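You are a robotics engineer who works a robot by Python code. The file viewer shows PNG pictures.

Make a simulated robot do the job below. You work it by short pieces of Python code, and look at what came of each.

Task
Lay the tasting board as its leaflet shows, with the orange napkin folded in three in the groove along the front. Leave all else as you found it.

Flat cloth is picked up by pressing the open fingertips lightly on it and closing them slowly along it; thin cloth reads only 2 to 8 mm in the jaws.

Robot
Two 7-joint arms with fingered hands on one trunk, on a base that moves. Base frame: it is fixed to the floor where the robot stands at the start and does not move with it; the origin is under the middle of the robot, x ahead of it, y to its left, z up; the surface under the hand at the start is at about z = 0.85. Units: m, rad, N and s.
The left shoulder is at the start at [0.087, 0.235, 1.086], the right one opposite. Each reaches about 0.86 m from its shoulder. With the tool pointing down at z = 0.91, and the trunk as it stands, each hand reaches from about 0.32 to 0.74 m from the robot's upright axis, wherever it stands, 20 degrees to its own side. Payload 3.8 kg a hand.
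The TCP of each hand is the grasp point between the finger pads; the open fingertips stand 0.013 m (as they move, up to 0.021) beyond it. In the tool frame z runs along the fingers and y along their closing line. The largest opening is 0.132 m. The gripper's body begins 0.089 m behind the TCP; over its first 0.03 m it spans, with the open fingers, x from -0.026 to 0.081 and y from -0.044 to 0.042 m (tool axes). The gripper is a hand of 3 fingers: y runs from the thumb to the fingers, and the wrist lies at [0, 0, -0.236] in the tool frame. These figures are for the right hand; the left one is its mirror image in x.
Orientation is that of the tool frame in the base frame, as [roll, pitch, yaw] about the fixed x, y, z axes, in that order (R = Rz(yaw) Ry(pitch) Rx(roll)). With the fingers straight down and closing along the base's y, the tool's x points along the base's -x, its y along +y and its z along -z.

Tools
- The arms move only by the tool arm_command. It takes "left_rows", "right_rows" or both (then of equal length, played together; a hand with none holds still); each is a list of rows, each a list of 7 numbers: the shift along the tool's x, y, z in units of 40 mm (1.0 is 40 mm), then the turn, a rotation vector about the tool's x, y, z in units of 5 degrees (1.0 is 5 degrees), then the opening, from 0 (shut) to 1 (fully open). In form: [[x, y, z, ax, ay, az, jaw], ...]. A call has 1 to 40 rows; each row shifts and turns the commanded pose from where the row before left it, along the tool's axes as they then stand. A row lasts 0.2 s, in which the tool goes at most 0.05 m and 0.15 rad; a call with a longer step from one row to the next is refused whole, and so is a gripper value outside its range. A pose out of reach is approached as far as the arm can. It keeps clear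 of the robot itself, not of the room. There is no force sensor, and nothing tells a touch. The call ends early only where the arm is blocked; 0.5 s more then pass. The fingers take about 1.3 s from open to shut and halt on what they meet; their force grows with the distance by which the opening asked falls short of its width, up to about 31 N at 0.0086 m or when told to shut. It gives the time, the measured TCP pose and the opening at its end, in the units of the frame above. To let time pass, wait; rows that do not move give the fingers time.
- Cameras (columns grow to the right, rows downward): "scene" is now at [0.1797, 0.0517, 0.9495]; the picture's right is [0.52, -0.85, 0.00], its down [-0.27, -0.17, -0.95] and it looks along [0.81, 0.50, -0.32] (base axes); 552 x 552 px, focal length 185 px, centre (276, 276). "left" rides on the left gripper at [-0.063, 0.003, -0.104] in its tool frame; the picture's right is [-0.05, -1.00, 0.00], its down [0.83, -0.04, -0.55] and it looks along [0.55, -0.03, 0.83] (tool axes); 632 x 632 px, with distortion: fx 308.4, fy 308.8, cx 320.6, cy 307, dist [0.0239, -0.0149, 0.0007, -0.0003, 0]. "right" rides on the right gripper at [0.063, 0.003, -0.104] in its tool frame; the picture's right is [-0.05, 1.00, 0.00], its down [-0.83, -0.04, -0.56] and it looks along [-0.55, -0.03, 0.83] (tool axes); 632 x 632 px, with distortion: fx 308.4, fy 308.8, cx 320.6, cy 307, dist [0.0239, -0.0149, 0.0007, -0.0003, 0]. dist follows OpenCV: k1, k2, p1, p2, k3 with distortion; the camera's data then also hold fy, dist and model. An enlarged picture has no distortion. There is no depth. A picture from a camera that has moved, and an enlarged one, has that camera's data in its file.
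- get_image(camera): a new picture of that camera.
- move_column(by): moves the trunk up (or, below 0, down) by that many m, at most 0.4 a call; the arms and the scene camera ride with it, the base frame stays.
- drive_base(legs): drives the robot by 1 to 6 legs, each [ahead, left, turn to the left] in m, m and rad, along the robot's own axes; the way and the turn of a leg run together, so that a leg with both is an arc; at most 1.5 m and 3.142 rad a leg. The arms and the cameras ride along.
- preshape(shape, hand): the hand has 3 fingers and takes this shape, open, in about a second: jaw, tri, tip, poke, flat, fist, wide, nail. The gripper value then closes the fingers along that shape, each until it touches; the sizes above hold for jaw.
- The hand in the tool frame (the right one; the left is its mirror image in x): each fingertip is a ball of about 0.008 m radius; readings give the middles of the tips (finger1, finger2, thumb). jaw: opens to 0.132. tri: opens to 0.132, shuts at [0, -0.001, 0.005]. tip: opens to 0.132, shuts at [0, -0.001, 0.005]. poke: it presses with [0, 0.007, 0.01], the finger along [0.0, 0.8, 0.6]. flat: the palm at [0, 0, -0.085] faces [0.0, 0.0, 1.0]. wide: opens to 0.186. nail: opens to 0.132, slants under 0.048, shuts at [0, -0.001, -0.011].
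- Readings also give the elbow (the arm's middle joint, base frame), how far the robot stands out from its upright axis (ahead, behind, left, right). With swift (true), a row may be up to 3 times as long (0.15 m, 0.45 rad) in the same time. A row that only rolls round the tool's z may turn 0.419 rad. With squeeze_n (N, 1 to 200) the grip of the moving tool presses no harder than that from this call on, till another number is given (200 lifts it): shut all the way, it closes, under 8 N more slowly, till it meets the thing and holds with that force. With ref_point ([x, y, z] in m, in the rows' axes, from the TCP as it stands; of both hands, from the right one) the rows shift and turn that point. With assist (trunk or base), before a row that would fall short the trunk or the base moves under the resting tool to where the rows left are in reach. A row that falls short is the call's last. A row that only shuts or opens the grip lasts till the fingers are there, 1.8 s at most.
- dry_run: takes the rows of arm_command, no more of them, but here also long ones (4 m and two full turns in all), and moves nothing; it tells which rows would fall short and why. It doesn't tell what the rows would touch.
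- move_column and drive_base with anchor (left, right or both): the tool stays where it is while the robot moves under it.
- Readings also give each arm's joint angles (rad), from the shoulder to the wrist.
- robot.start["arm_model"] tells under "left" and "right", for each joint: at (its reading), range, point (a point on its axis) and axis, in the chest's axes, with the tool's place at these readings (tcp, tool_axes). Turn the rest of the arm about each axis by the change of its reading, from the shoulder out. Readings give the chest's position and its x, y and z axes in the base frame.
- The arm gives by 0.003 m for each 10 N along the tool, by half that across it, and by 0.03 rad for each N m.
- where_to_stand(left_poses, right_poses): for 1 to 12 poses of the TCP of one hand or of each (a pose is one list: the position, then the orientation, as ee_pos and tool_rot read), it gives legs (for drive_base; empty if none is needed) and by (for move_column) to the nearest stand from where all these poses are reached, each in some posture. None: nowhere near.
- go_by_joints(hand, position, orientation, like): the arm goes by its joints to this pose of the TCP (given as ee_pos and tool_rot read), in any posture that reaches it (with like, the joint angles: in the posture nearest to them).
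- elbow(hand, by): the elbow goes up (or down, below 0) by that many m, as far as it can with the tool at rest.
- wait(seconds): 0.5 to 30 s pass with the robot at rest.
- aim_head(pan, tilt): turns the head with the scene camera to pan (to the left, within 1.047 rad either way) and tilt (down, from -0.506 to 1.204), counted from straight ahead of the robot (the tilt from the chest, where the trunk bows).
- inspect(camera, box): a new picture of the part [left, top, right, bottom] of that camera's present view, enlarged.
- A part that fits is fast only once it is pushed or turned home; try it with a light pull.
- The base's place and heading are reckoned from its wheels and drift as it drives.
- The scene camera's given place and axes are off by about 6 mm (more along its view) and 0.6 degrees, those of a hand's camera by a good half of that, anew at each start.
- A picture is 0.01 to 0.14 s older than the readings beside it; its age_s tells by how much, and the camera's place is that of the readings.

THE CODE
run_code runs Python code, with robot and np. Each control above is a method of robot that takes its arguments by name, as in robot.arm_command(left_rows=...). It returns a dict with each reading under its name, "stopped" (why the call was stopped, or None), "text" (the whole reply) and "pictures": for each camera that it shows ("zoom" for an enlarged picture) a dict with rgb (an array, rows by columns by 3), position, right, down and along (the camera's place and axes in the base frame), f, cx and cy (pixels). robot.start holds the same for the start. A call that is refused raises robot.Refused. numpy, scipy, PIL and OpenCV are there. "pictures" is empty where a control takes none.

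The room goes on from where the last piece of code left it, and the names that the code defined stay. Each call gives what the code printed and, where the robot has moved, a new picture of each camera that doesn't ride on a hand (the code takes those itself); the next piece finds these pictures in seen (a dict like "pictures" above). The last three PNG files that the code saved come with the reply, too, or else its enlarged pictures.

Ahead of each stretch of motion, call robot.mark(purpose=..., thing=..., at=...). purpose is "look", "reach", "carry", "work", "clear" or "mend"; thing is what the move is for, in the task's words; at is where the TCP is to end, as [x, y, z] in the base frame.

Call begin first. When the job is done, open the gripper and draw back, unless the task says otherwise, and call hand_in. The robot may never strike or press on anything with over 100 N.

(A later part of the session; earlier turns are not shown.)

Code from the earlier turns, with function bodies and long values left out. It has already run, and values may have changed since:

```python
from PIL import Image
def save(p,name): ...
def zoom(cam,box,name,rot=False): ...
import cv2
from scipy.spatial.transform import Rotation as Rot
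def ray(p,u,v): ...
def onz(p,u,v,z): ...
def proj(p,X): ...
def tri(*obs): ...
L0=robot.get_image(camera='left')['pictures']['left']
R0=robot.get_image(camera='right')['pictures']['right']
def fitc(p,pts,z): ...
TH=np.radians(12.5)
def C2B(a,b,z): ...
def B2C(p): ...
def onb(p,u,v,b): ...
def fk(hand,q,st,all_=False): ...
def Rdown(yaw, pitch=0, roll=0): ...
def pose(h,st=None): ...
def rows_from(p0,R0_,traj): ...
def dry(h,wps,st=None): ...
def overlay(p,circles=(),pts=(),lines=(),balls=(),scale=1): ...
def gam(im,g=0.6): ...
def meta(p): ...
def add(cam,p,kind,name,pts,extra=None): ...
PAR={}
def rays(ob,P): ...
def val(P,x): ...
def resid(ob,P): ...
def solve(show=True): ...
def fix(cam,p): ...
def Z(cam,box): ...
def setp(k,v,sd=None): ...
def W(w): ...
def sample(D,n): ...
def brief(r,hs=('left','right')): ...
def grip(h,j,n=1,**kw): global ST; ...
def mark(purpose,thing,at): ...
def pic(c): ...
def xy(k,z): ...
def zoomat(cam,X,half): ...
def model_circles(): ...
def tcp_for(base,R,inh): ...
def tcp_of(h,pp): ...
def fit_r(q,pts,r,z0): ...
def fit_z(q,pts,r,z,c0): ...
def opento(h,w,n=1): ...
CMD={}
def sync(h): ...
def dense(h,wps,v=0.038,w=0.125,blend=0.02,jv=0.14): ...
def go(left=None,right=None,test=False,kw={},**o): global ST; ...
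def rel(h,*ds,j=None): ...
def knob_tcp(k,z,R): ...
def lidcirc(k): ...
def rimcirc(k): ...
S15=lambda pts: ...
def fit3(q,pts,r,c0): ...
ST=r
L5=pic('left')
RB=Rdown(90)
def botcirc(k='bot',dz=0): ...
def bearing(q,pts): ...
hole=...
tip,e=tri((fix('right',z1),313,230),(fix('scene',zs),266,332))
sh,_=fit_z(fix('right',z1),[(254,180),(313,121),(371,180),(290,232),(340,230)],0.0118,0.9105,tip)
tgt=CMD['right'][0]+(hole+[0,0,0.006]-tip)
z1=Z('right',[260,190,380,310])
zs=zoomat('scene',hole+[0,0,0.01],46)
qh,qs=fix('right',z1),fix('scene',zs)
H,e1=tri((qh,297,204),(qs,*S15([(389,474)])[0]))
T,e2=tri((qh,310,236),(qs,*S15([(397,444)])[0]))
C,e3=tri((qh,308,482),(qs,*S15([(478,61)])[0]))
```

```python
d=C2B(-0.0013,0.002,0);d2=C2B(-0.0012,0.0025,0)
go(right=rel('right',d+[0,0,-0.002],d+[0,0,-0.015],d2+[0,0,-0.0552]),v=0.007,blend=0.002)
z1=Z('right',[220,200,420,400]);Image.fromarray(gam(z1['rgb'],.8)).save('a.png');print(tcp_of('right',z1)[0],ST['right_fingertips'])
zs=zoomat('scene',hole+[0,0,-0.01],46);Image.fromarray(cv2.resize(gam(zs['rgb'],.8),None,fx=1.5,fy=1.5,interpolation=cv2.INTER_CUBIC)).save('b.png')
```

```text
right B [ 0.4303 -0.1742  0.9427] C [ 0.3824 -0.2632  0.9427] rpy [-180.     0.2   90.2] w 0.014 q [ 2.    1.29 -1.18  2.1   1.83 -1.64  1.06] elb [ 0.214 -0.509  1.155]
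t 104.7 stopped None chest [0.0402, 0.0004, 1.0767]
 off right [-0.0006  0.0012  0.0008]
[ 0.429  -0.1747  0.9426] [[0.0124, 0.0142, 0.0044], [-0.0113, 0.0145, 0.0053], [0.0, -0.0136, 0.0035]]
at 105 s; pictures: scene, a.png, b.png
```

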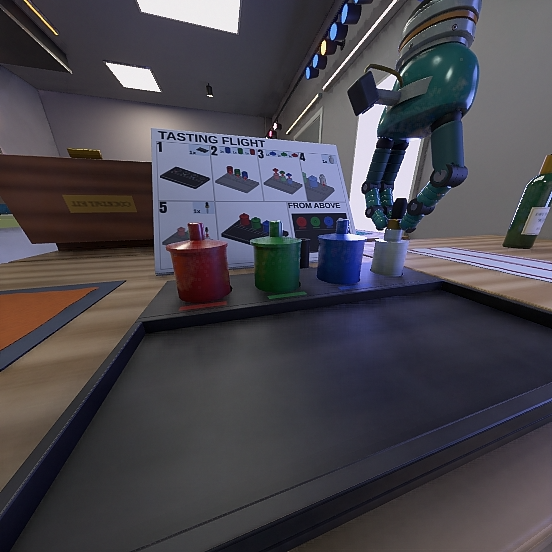

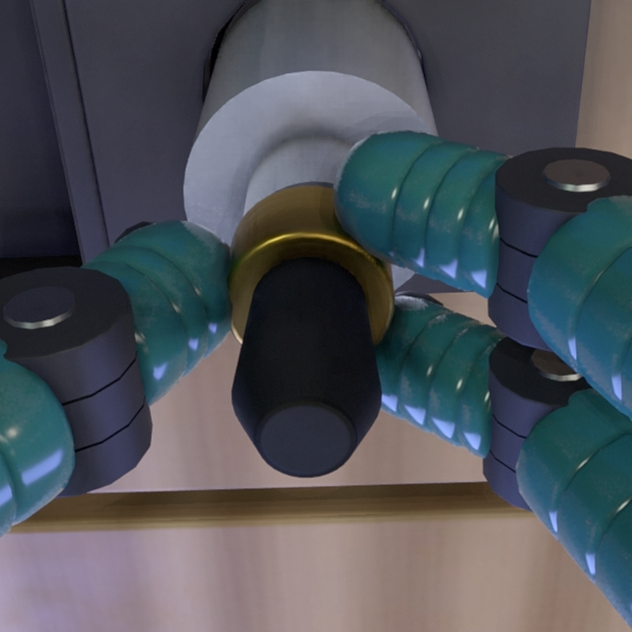

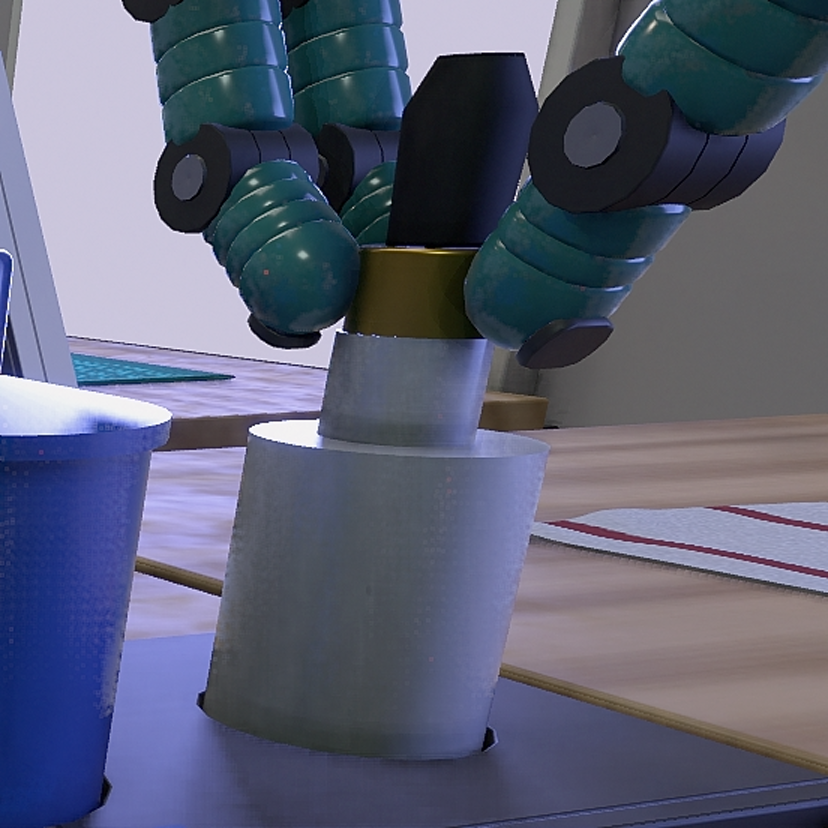

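```python
p,R=CMD['right']
mark('clear','dropper',p+[0,0,0.085])
opento('right',0.04)
go(right=[(p+[0,0,0.085],RB,W(0.045))],v=0.03,blend=0.012)
def ortho(q,a0,a1,b0,b1,z,res=0.0005,grid=0.05):
    aa=np.arange(a1,a0,-res);bb=np.arange(b1,b0,-res);A,B=np.meshgrid(aa,bb,indexing='ij')
    X=np.stack([A*np.cos(TH)-B*np.sin(TH),A*np.sin(TH)+B*np.cos(TH),0*A+z],-1).reshape(-1,3)
    uv=proj(q,X).astype(np.float32);uv[(X-q['position'])@q['along']<0.02]=-1
    im=cv2.remap(q['rgb'],uv[:,0].reshape(A.shape),uv[:,1].reshape(A.shape),cv2.INTER_CUBIC)
    if grid:
        im=im.copy()
        for a in np.arange(np.ceil(a0/grid)*grid,a1,grid):
            y=int(round((a1-a)/res));im[max(y,0):y+1,::6]=(255,255,255);cv2.putText(im,'%.2f'%a,(2,y-2),0,0.4,(255,255,0),1)
        for b in np.arange(np.ceil(b0/grid)*grid,b1,grid):
            x=int(round((b1-b)/res));im[::6,max(x,0):x+1]=(255,255,255);cv2.putText(im,'%.2f'%b,(x+2,12),0,0.4,(255,255,0),1)
    return im
Image.fromarray(np.hstack([ortho(fix('left',L0),0.18,0.55,0.09,0.46,0.853),ortho(fix('left',L5),0.18,0.55,0.09,0.46,0.853)])).save('a.png')
Image.fromarray(gam(ortho(fix('right',R0),0.18,0.46,-0.34,0.06,0.874,0.0004))).save('b.png')
zs=Z('scene',[160,200,420,320]);Image.fromarray(cv2.resize(gam(zs['rgb'],.7),None,fx=2,fy=2,interpolation=cv2.INTER_CUBIC)[200:850]).save('c.png')
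```

```text
right B [ 0.4297 -0.1751  0.9418] C [ 0.3816 -0.264   0.9418] rpy [-180.     0.2   90.2] w 0.0402 q [ 2.    1.29 -1.19  2.1   1.83 -1.64  1.06] elb [ 0.215 -0.511  1.151]
t 106.0 stopped None chest [0.0405, 0.0003, 1.0766]
[[0.0116, 0.0282, 0.0059], [-0.0128, 0.0285, 0.0053], [0.0005, -0.029, 0.0041]]
right B [ 0.4295 -0.1749  1.0271] C [ 0.3815 -0.2637  1.0271] rpy [-180.     0.1   90.3] w 0.0448 q [ 2.17  1.28 -1.13  1.98  1.99 -1.79  1.03] elb [ 0.213 -0.497  1.187]
t 107.2 stopped None chest [0.0402, 0.0, 1.0762]
 off right [-0.0014  0.0005  0.0002]
at 107 s; pictures: scene, a.png, b.png, c.png
```

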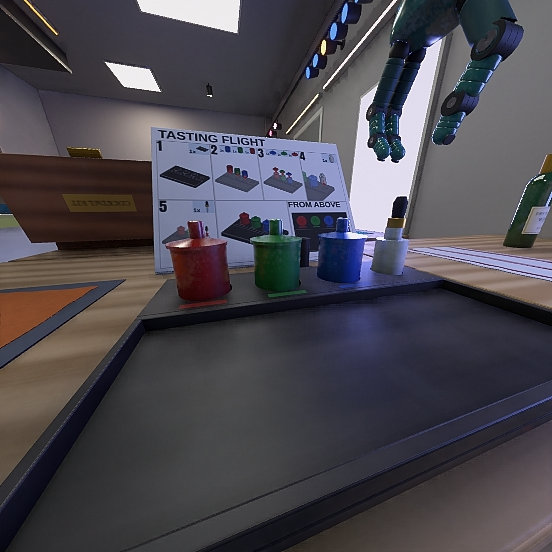

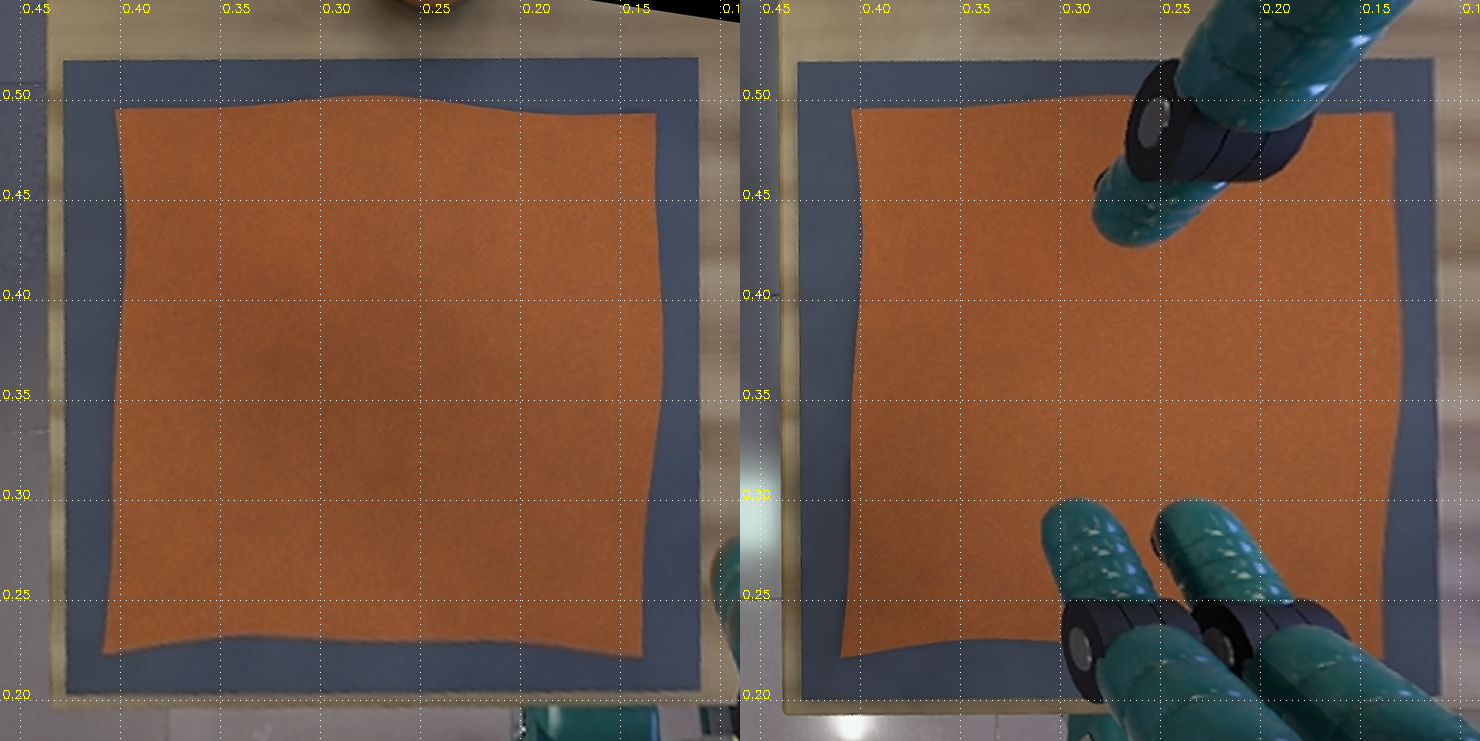

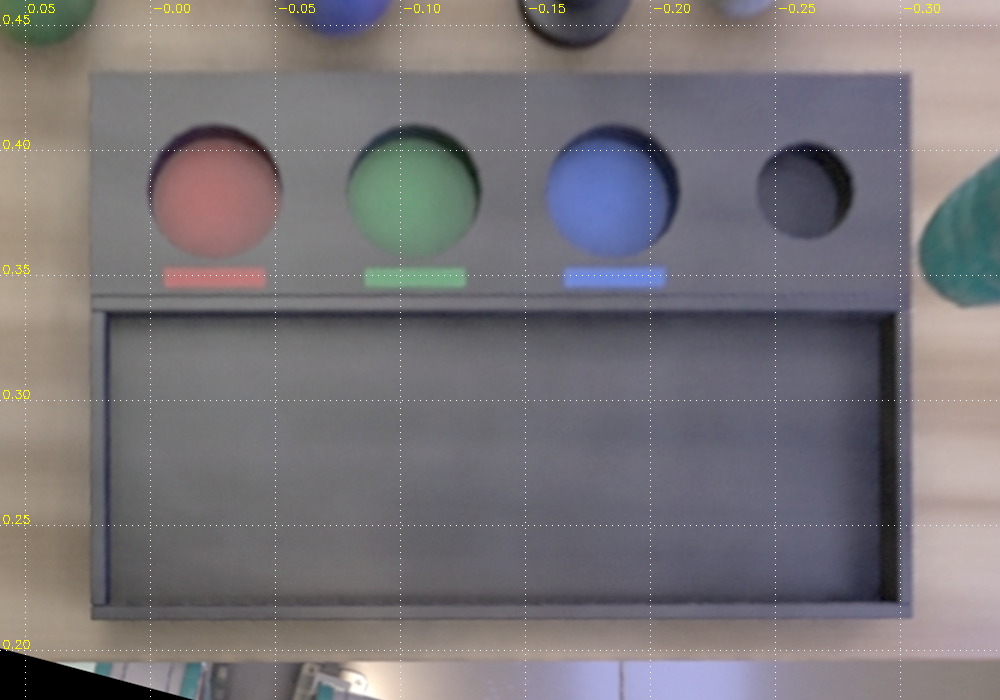

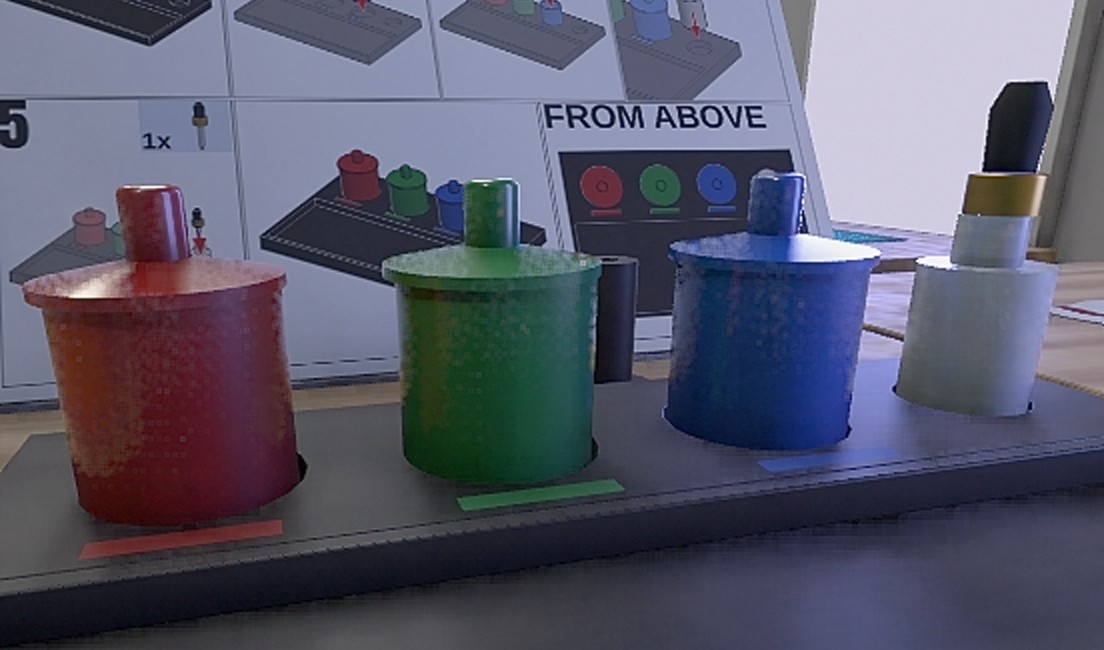

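```python
za=Z('left',[130,70,320,260]);zb2=Z('left',[310,80,500,270])
prof=[]
for z in (za,zb2):
    im=ortho(fix('left',z),0.21,0.51,0.385,0.42,0.853,0.0001,None).astype(float)
    m=(im[...,0]-im[...,2]);ok=im.sum(2).min(1)>30
    t=(m>15).argmax(1).astype(float);t[~ok]=np.nan;prof.append(t)
t=np.where(np.isnan(prof[0]),prof[1],prof[0])
cv=np.full((500,1500,3),255,np.uint8)
for pr,col in zip(prof,((255,0,0),(0,0,255))):
  for i,x in enumerate(pr):
    if not np.isnan(x) and x>0: cv2.circle(cv,(i//2,int((x-80)*3)),1,col,-1)
for k in range(0,1500,50): cv[:10,k]=0
Image.fromarray(cv).save('a.png');save(za,'b.png')
zc_=Z('scene',[0,270,130,390]);Image.fromarray(gam(zc_['rgb'],.7)).save('c.png')
```

```text
at 107 s; pictures: a.png, b.png, c.png
```

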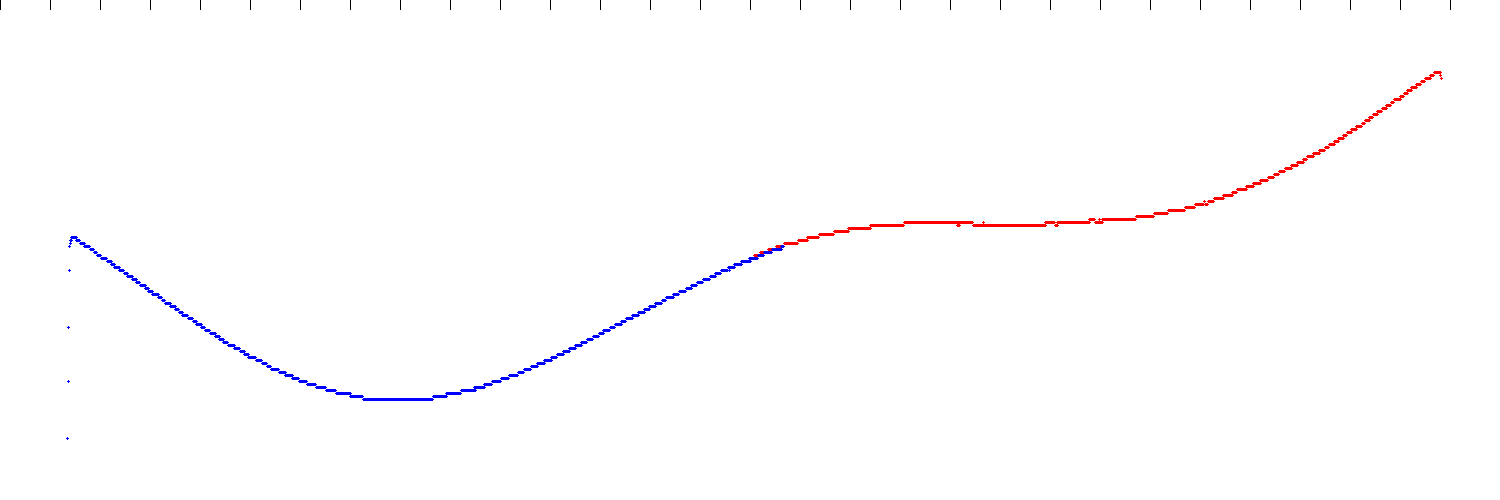

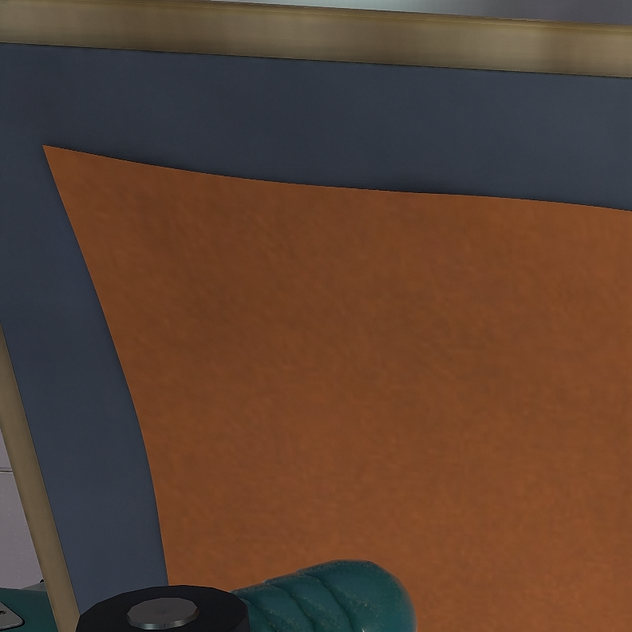

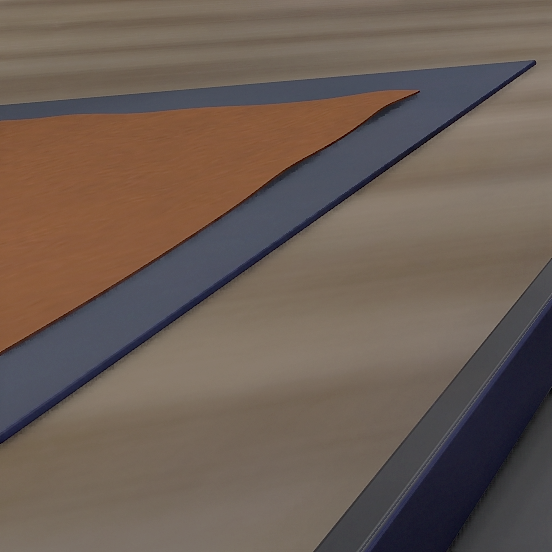

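```python
Rm=Rot.from_euler('z',-TH).as_matrix()
def seq(yaw,bp,bg,tilt=35):
    return [((0.405,bp,0.93),yaw,0),((0.405,bp,0.867),yaw,0),((0.37,bp,0.96),yaw,0),((0.27,bp,1.07),yaw,0),((0.25,(bp+bg)/2,1.07),yaw,0),((0.23,bg,1.06),yaw,0),((0.23,bg,1.03),yaw,0),((0.32,bg,0.95),yaw,0),((0.25,bg,0.895),yaw,-tilt),((0.21,bg,0.91),yaw,-tilt),((0.21,bg,1.0),yaw,-tilt)]
def trial(a0,b0,yr,dz=0):
    rows={}
    for h,yaw,bp,bg,mid in (('left',270,0.374,-0.03,270),('right',yr,0.155,-0.25,(90+yr)/2)):
        tr=[(np.array([0.46,0.33 if h=='left' else -0.1,1.02-dz]),Rm@Rdown(mid),0.3)]
        tr+=[(np.array([p[0]-a0,p[1]-b0,p[2]-dz]),Rm@Rdown(y,pitch=t),0.1) for p,y,t in seq(yaw,bp,bg)]
        rows[h+'_rows']=rows_from(*CMD[h],tr)
    print(a0,b0,yr,dz,robot.dry_run(**rows)['text'].split('\nleft fingertips')[0])
print(Rm@Rdown(270,pitch=-35))
for a0,b0 in ((-0.2,0.08),(-0.24,0.08),(-0.2,0.14)):
    for yr in (270,90): trial(a0,b0,yr)
```

```text
[[-0.     -0.8192  0.5736]
 [-1.      0.     -0.    ]
 [-0.     -0.5736 -0.8192]]
-0.2 0.08 270 0 right hand would fall short: row 11, 12 (row 11: joint 2, 4 at its end (1 is at the shoulder); short by 0.028 m and 0.0 rad; another posture of the arm reaches the last pose; with assist the robot looks for a place from which the rows are in reach)
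-0.2 0.08 90 0 right hand would fall short: row 11, 12 (row 11: joint 2, 4 at its end (1 is at the shoulder); short by 0.024 m and 0.017 rad; another posture of the arm reaches the last pose; with assist the robot looks for a place from which the rows are in reach)
-0.24 0.08 270 0 right hand would fall short: row 2, 3, 4 (row 2: the arm is stretched; short by 0.022 m and 0.14 rad; another posture of the arm reaches the last pose; with assist the robot looks for a place from which the rows are in reach)
-0.24 0.08 90 0 right hand would fall short: row 2, 3, 4 (row 2: the arm is stretched; short by 0.02 m and 0.0 rad; another posture of the arm reaches the last pose; with assist the robot looks for a place from which the rows are in reach)
-0.2 0.14 270 0 every row is in reach
-0.2 0.14 90 0 every row is in reach
at 107 s; pictures: scene
```

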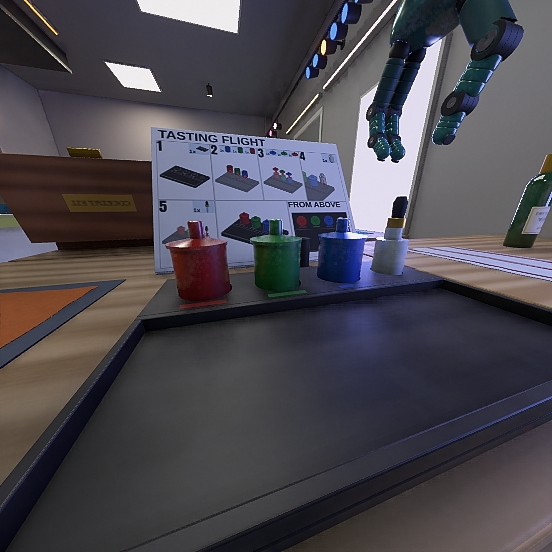

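```python
for a0,b0,dz in ((-0.22,0.14,0),(-0.18,0.14,0),(-0.2,0.12,0),(-0.2,0.17,0),(-0.21,0.14,-0.03),(-0.21,0.14,0.04)):
    trial(a0,b0,270,dz)
Image.fromarray(np.hstack([gam(ortho(fix('left',L0),-1.0,0.6,-0.5,1.1,0.0,0.0025,0.2)),gam(ortho(fix('left',pic('left')),-1.0,0.6,-0.5,1.1,0.0,0.0025,0.2))])).save('a.png')
zc_=Z('left',[0,160,220,380]);Image.fromarray(gam(zc_['rgb'],.7)).save('b.png')
print(ST['stands out'],ST['robot x, y, heading'])
```

```text
-0.22 0.14 270 0 every row is in reach
-0.18 0.14 270 0 right hand would fall short: row 11, 12 (row 11: joint 4 at its end (1 is at the shoulder); short by 0.031 m and 0.0 rad; another posture of the arm reaches the last pose; with assist the robot looks for a place from which the rows are in reach)
-0.2 0.12 270 0 right hand would fall short: row 11, 12 (row 11: joint 2, 4 at its end (1 is at the shoulder); short by 0.01 m and 0.0 rad; another posture of the arm reaches the last pose; with assist the robot looks for a place from which the rows are in reach)
-0.2 0.17 270 0 every row is in reach
-0.21 0.14 270 -0.03 every row is in reach
-0.21 0.14 270 0.04 every row is in reach
[0.499, 0.28, 0.603, 0.504] [0.0011, -0.0005, -0.003]
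at 107 s; pictures: scene, a.png, b.png
```

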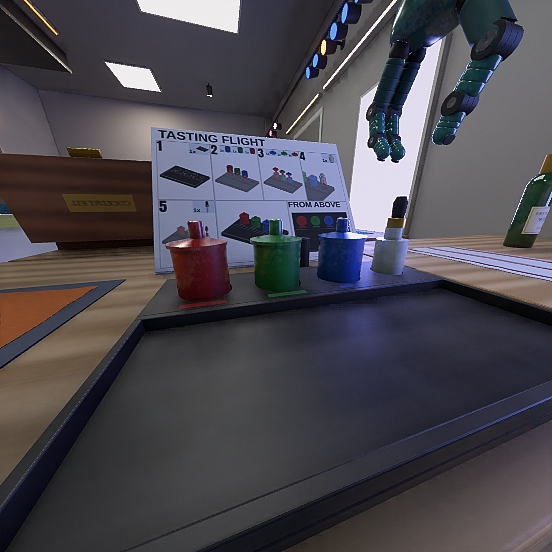

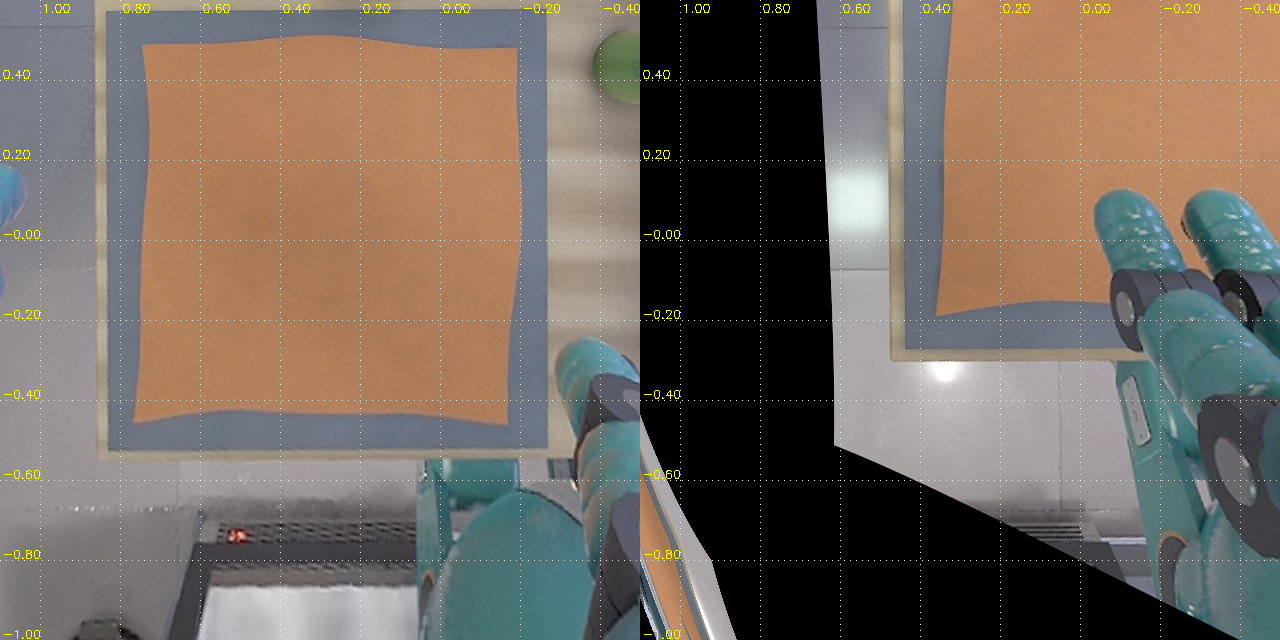

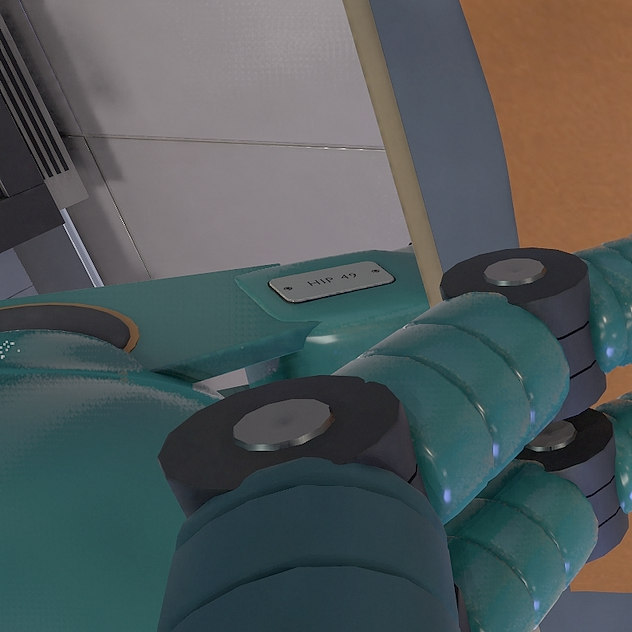

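```python
x0,y0,h0=ST['robot x, y, heading'];th=TH-h0
D=C2B(-0.215,0.15,0)[:2]-[x0,y0];a=-(h0+th/2)
leg=np.array([[np.cos(a),-np.sin(a)],[np.sin(a),np.cos(a)]])@D/np.sinc(th/2/np.pi)
print(leg,th)
mark('reach','orange napkin',C2B(0.405,0.155,0.867))
ST=robot.drive_base(legs=[[float(leg[0]),float(leg[1]),float(th)]])
brief(ST);print(ST['robot x, y, heading'],ST['stands out'],ST['head pan, tilt'])
sync('left');sync('right')
save(pic('left'),'a.png');save(pic('right'),'b.png')
```

```text
[-0.2318  0.1262] 0.2211661564992912
left B [-0.0686  0.5768  1.0309] C [0.0579 0.578  1.0309] rpy [180.    0.1 -77.6] w 0.0487 q [ 1.9   2.36 -1.04  2.23 -1.    1.77  0.64] elb [-0.217  0.675  1.193]
right B [0.2146 0.022  1.0258] C [ 0.2143 -0.025   1.0258] rpy [-180.     0.1  102.8] w 0.0448 q [ 2.17  1.28 -1.13  1.98  1.99 -1.79  1.03] elb [ 0.1   -0.29   1.186]
t 109.4 stopped None chest [-0.2047, 0.1057, 1.0757]
[-0.2432, 0.1005, 0.218] [0.499, 0.28, 0.604, 0.504] [-0.049, 0.321]
left cmd [-0.0683  0.5766  1.0312] [179.9855   0.1167 -77.5795]
right cmd [0.2155 0.0215 1.0264] [-179.8836    0.1586  102.8695]
at 109 s; pictures: scene, a.png, b.png
```

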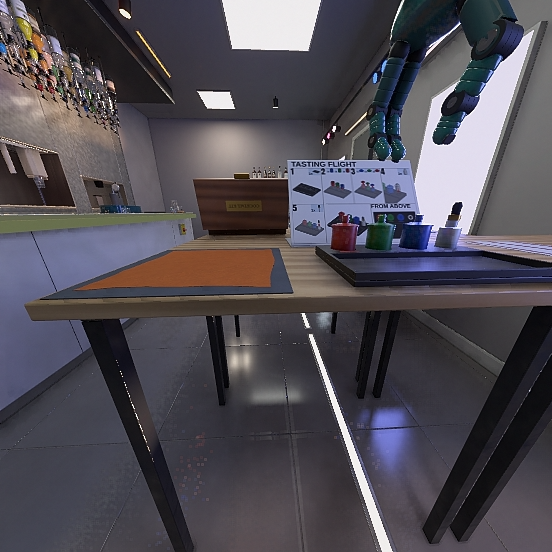

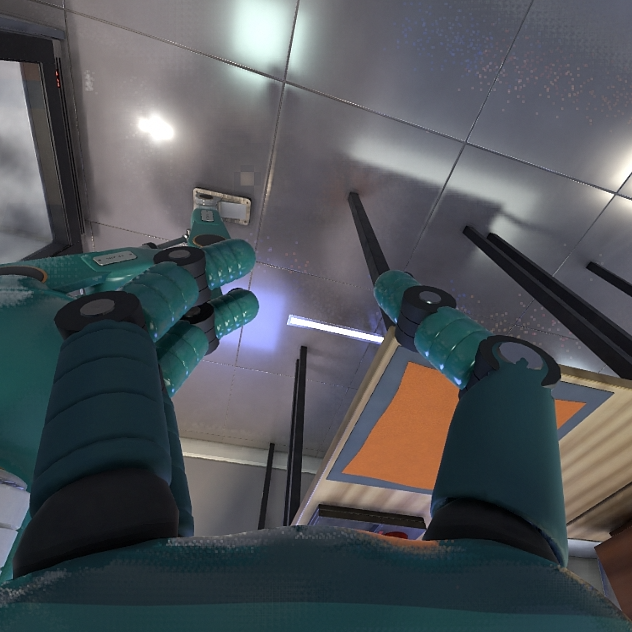

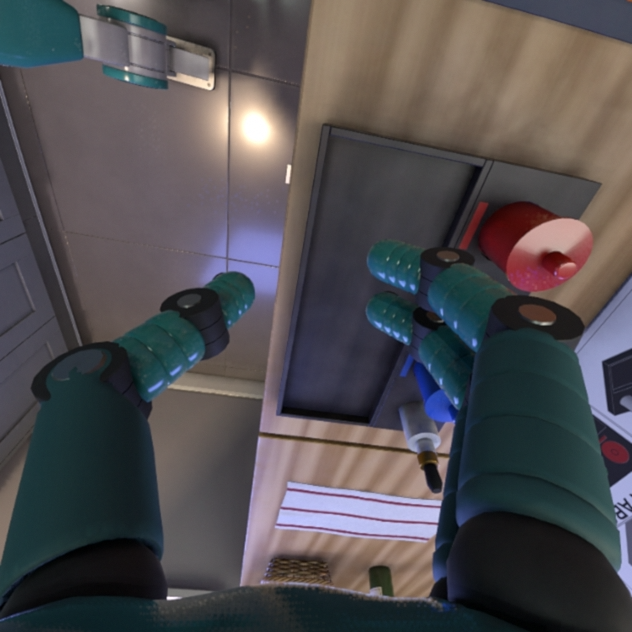

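```python
q=fix('right',pic('right'))
print([B2C(onz(q,u,v,0.874)) for u,v in ((323,124),(601,183),(277,414))],'was (0.213,0.0235) (0.431,0.0235) (0.213,-0.304)')
RN=Rdown(270)
mark('reach','orange napkin',C2B(0.405,0.155,0.867))
wl=[(C2B(0.30,0.43,1.0),RN,W(0.052)),(C2B(0.405,0.374,0.93),RN,W(0.052))]
wr=[(C2B(0.31,0.07,1.01),Rdown(185),W(0.05)),(C2B(0.39,0.145,0.96),Rdown(258),W(0.052)),(C2B(0.405,0.155,0.93),RN,W(0.052))]
go(left=wl,right=wr,w=0.14,test=True)
```

```text
[array([0.2093, 0.0229, 0.874 ]), array([0.428 , 0.0224, 0.874 ]), array([ 0.2096, -0.3011,  0.874 ])] was (0.213,0.0235) (0.431,0.0235) (0.213,-0.304)
24 rows every row is in reach
left fingertips at the last pose, as now bent (base frame): [[0.28, 0.458, 0.924], [0.286, 0.434, 0.924], [0.347, 0.46, 0.925]]
right fingertips at the last pose, as now bent (base frame): [[0.335, 0.221, 0.925], [0.329, 0.244, 0.925], [0.392, 0.246, 0.926]]
at 109 s; pictures: scene
```

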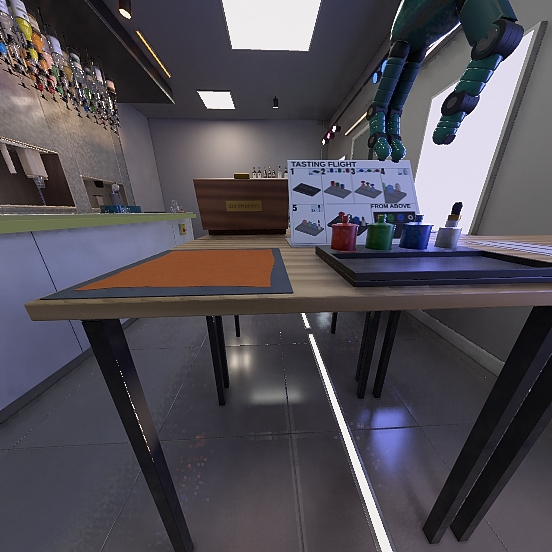

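```python
go(left=wl,right=wr,w=0.14)
L6=pic('left');R6=pic('right')
Image.fromarray(np.hstack([L6['rgb'],R6['rgb']])).save('a.png')
Image.fromarray(np.hstack([ortho(fix('left',L6),0.18,0.55,0.09,0.46,0.854),ortho(fix('right',R6),0.18,0.55,0.09,0.46,0.854)])).save('b.png')
zs=Z('scene',[110,150,330,310]);Image.fromarray(cv2.resize(gam(zs['rgb'],.8),None,fx=2,fy=2,interpolation=cv2.INTER_CUBIC)).save('c.png')
```

```text
left B [0.3141 0.4539 0.9294] C [0.4049 0.3752 0.9294] rpy [180.    0.1 -89.8] w 0.0503 q [ 1.94  1.   -1.13  1.23 -1.54  1.75  0.67] elb [0.155 0.531 1.11 ]
right B [0.3606 0.2403 0.931 ] C [0.4041 0.1566 0.931 ] rpy [179.9  -0.2 -90.2] w 0.0521 q [ 2.15  0.44 -1.26  0.83  1.62 -1.7  -2.28] elb [ 0.191 -0.047  1.128]
t 114.6 stopped None chest [-0.203, 0.1063, 1.0737]
 off left [-0.0004  0.0011 -0.0006]
 off right [-0.0013  0.0013  0.001 ]
at 115 s; pictures: scene, a.png, b.png, c.png
```

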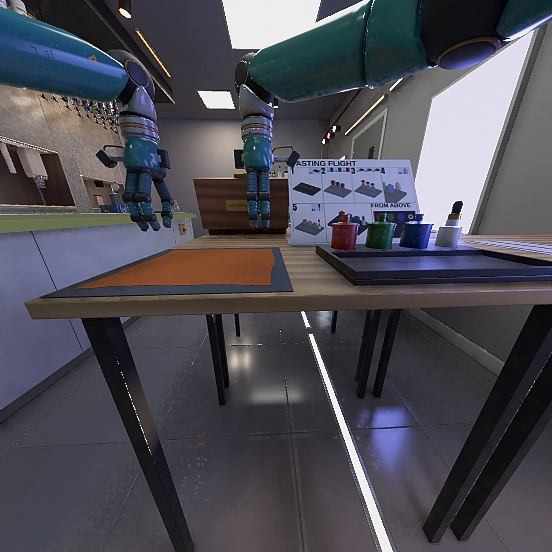

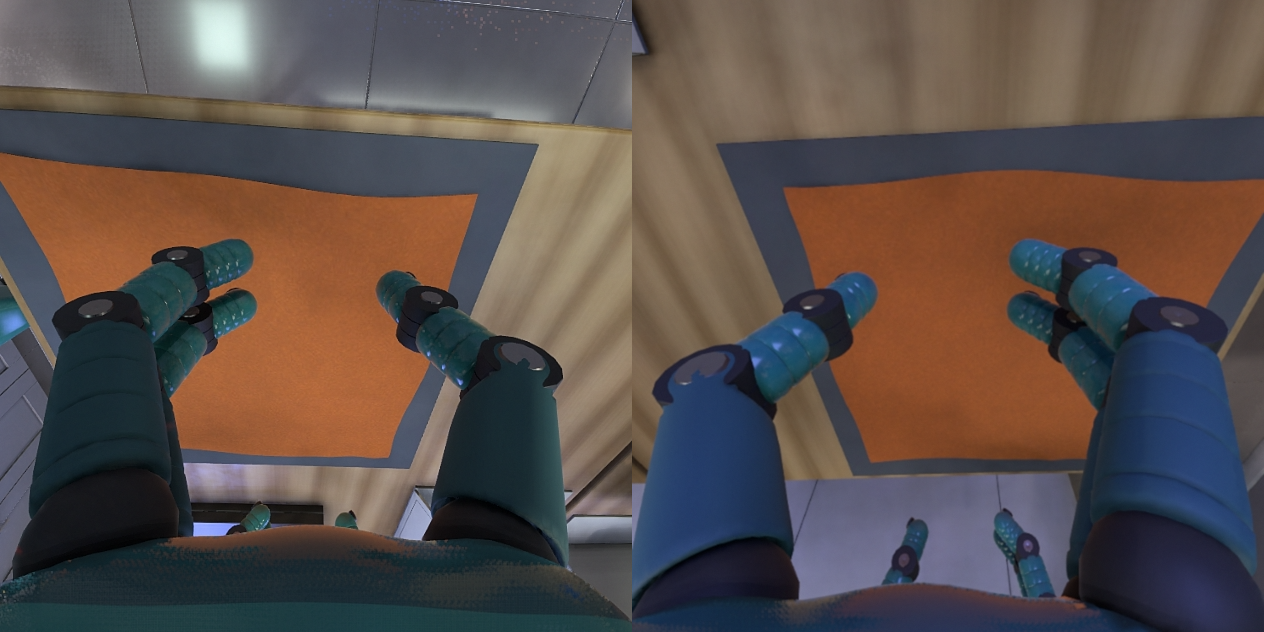

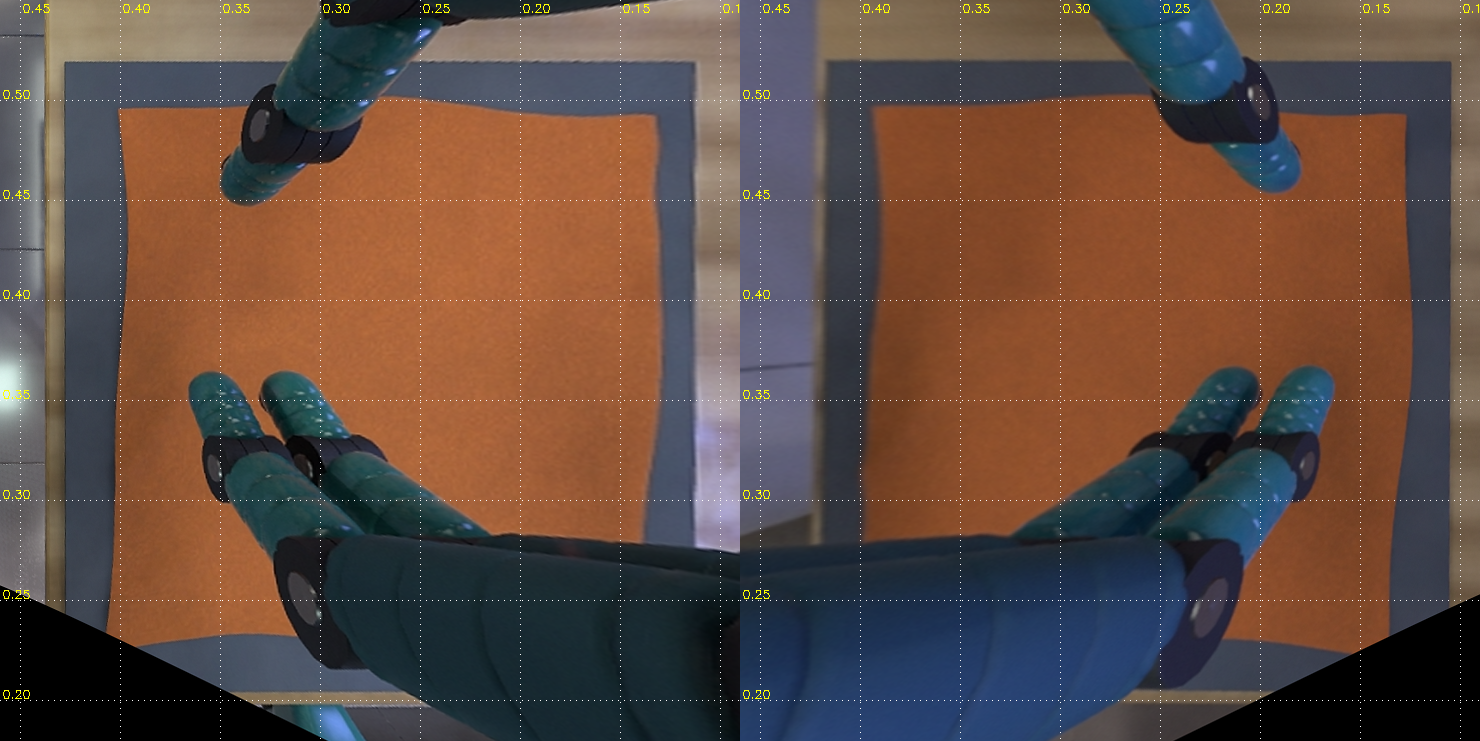

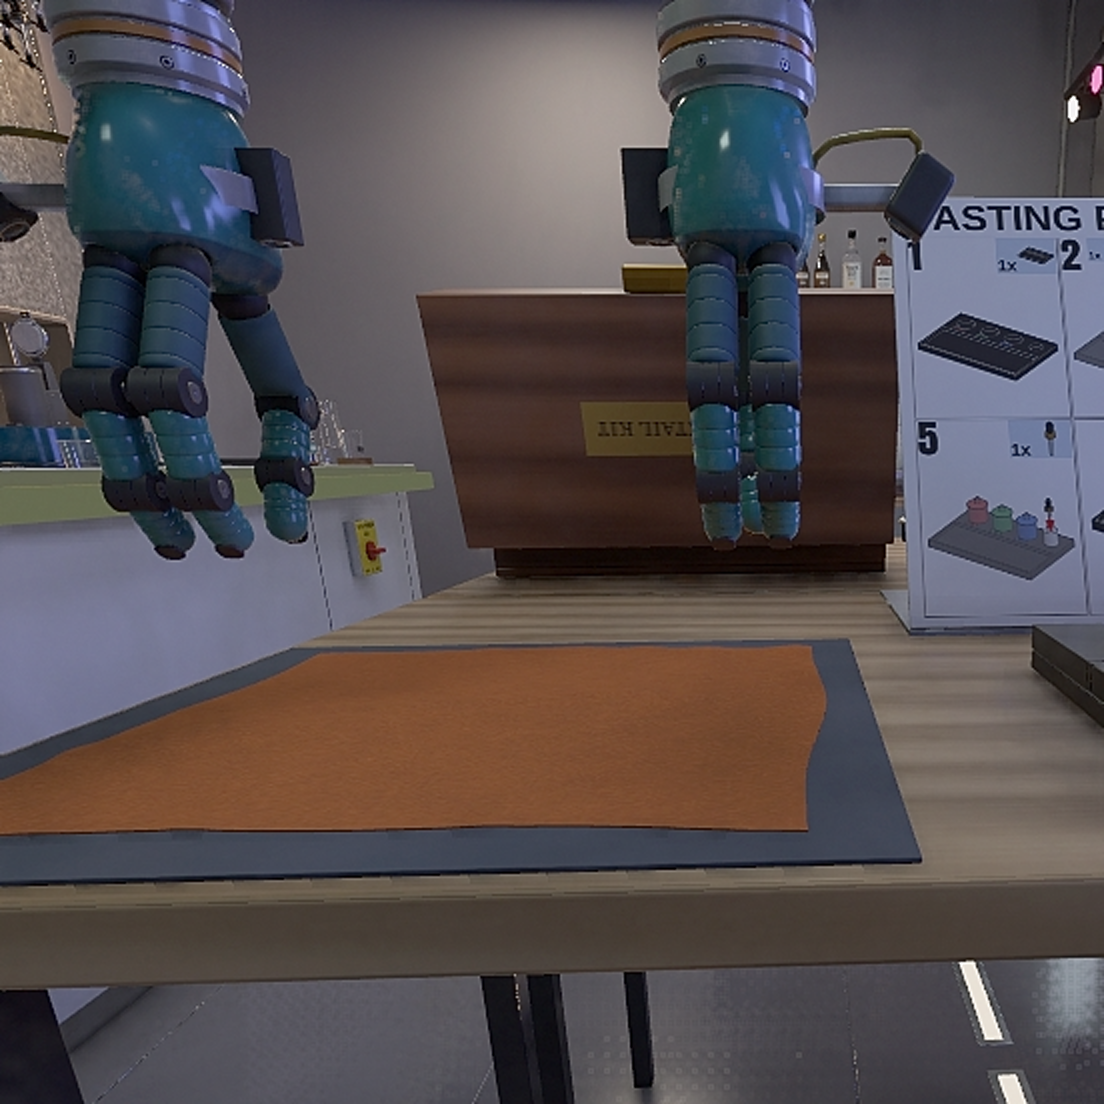

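```python
ql,qr=fix('left',L6),fix('right',R6)
for n,a,b in (('mat fl',(538,144),(852-632,475)),('mat fr',(409,468),(717-632,144)),('nap fl',(476,195),(870-632,462)),('nap fr',(390,458),(783-632,187))):
    X,e=tri((ql,*a),(qr,*b));print(n,B2C(X),e)
for q,a,b in ((ql,(538,144),(409,468)),(qr,(220,475),(85,144))):
    for z in (0.85,0.854): print(z,B2C(onz(q,*a,z)),B2C(onz(q,*b,z)))
print(tcp_of('left',L6)[0],tcp_of('right',R6)[0],PAR['zt'],PAR['zm'],PAR['nap_fr'])
```

```text
mat fl [0.5242 0.4274 0.8474] [0.0008146033856441632, 0.0008146033856442119]
mat fr [0.5221 0.1053 0.8493] [0.0001175852796623173, 0.00011758527966236903]
nap fl [0.4983 0.3994 0.85  ] [0.0009644325469867932, 0.0009644325469867021]
nap fr [0.4953 0.1276 0.8513] [0.0010123507876150573, 0.0010123507876150274]
0.85 [0.5216 0.4276 0.85  ] [0.5217 0.1064 0.85  ]
0.854 [0.5191 0.4278 0.854 ] [0.5192 0.1135 0.854 ]
0.85 [0.5234 0.4234 0.85  ] [0.5214 0.1052 0.85  ]
0.854 [0.5207 0.4161 0.854 ] [0.5187 0.1049 0.854 ]
[0.3124 0.4536 0.9292] [0.3618 0.2377 0.9307] [0.8516] [0.8514] [0.4531 0.2363 0.8531]
at 115 s; pictures: none, as the robot has not moved
```

```python
pl=C2B(0.4065,0.372,0.8632);pr=C2B(0.4055,0.152,0.8632)
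go(left=[(pl+[0,0,0.012],RN),(pl,RN)],right=[(pr+[0,0,0.012],RN),(pr,RN)],v=0.013,blend=0.008)
print(ST['left_fingertips'],ST['right_fingertips'])
def both(name='a.png',box=None,g=0.8):
    a,b=(pic('left'),pic('right')) if box is None else (Z('left',box),Z('right',box))
    Image.fromarray(gam(np.hstack([a['rgb'],b['rgb']]),g)).save(name);print('tcp',B2C(tcp_of('left',a)[0]),B2C(tcp_of('right',b)[0]));return a,b
def side(X1,X2,half=46,name='b.png'):
    a,b=zoomat('scene',X1,half),zoomat('scene',X2,half)
    Image.fromarray(gam(np.hstack([a['rgb'],b['rgb']]),.8)).save(name);return a,b
both(box=[150,130,490,470]);side(pl,pr)
```

```text
left B [0.3152 0.4501 0.8663] C [0.4051 0.3712 0.8663] rpy [180.    0.1 -89.7] w 0.051 q [ 1.84  0.99 -1.16  1.26 -1.59  1.64  0.68] elb [0.159 0.535 1.083]
right B [0.3617 0.2362 0.8667] C [0.4042 0.1523 0.8667] rpy [180.    0.1 -90.2] w 0.0515 q [ 2.04  0.45 -1.26  0.9   1.57 -1.62 -2.25] elb [ 0.192 -0.061  1.092]
t 116.9 stopped None chest [-0.2035, 0.1063, 1.0744]
 off left [-0.0011 -0.0011  0.0031]
 off right [-0.0013  0.      0.0035]
[[-0.0119, 0.0327, 0.0053], [0.0117, 0.0325, 0.0041], [-0.0005, -0.0336, 0.0041]] [[0.0115, 0.0328, 0.0054], [-0.0121, 0.0331, 0.0057], [0.0002, -0.0353, 0.0041]]
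tcp [0.4036 0.3734 0.8647] [0.4037 0.1522 0.866 ]
at 117 s; pictures: scene, a.png, b.png
```

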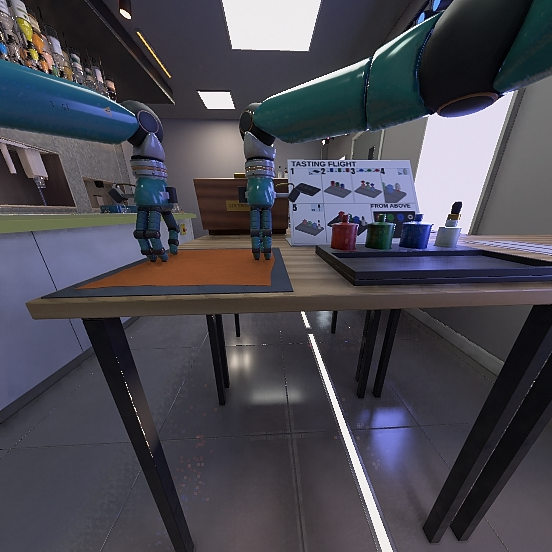

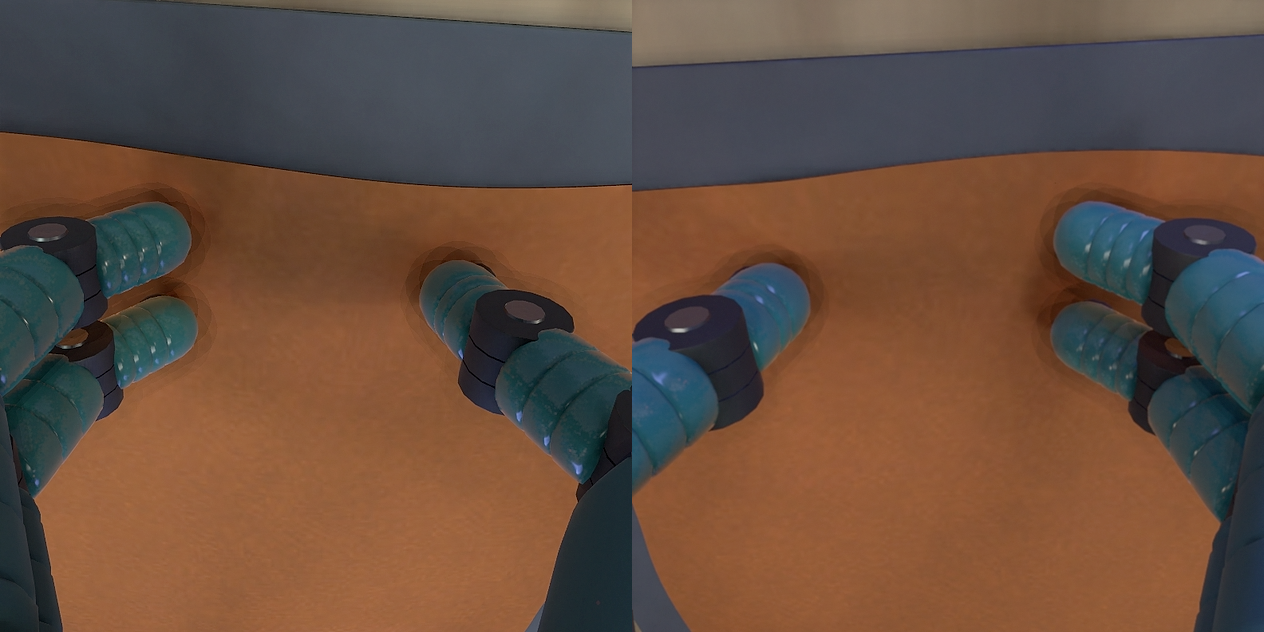

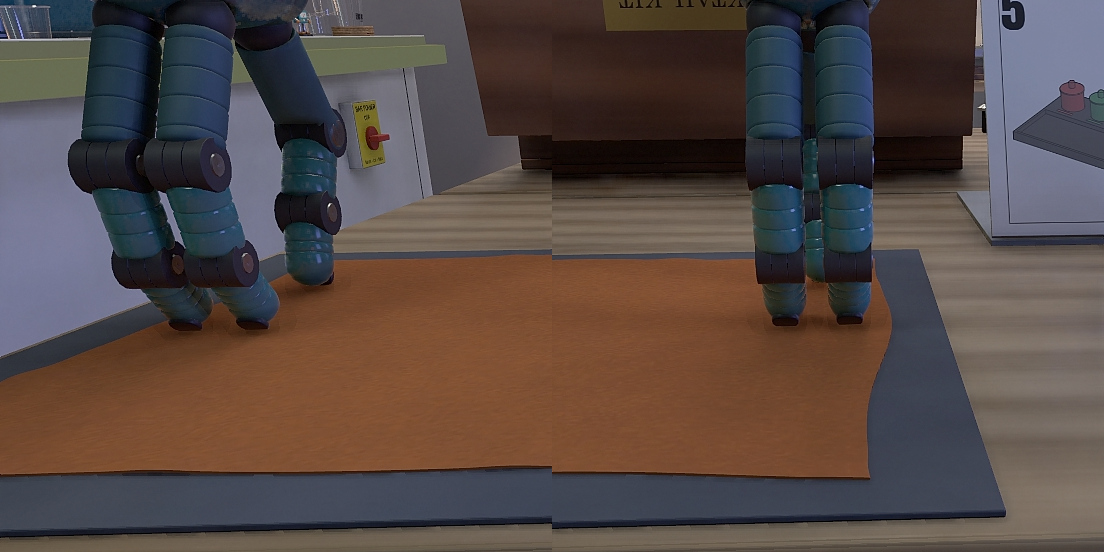

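```python
mark('work','orange napkin',pr)
grip(['left','right'],0.0,n=9,squeeze_n=22)
both(box=[120,100,520,500]);side(pl,pr)
Image.fromarray(gam(Z('scene',[60,190,310,310])['rgb'],.8)).resize((1104,1104)).crop((0,250,1104,850)).save('c.png')
```

```text
left B [0.315  0.451  0.8641] C [0.4051 0.3721 0.8641] rpy [179.9   0.1 -89.7] w 0.0041 q [ 1.83  0.99 -1.16  1.26 -1.59  1.64  0.69] elb [0.153 0.534 1.078]
right B [0.3599 0.236  0.865 ] C [0.4024 0.1525 0.865 ] rpy [179.9  -0.2 -90.3] w 0.0064 q [ 2.03  0.45 -1.27  0.9   1.56 -1.61 -2.25] elb [ 0.196 -0.06   1.091]
t 122.3 stopped None chest [-0.2031, 0.1063, 1.0743]
[[-0.0124, 0.0031, 0.0016], [0.0122, 0.0039, 0.002], [0.0002, -0.0007, -0.0003]]
[[0.0118, 0.0056, 0.0023], [-0.0113, 0.0049, 0.0022], [0.0, -0.0037, -0.0003]]
tcp [0.4023 0.3727 0.8631] [0.4038 0.1528 0.8629]
at 122 s; pictures: scene, a.png, b.png, c.png
```

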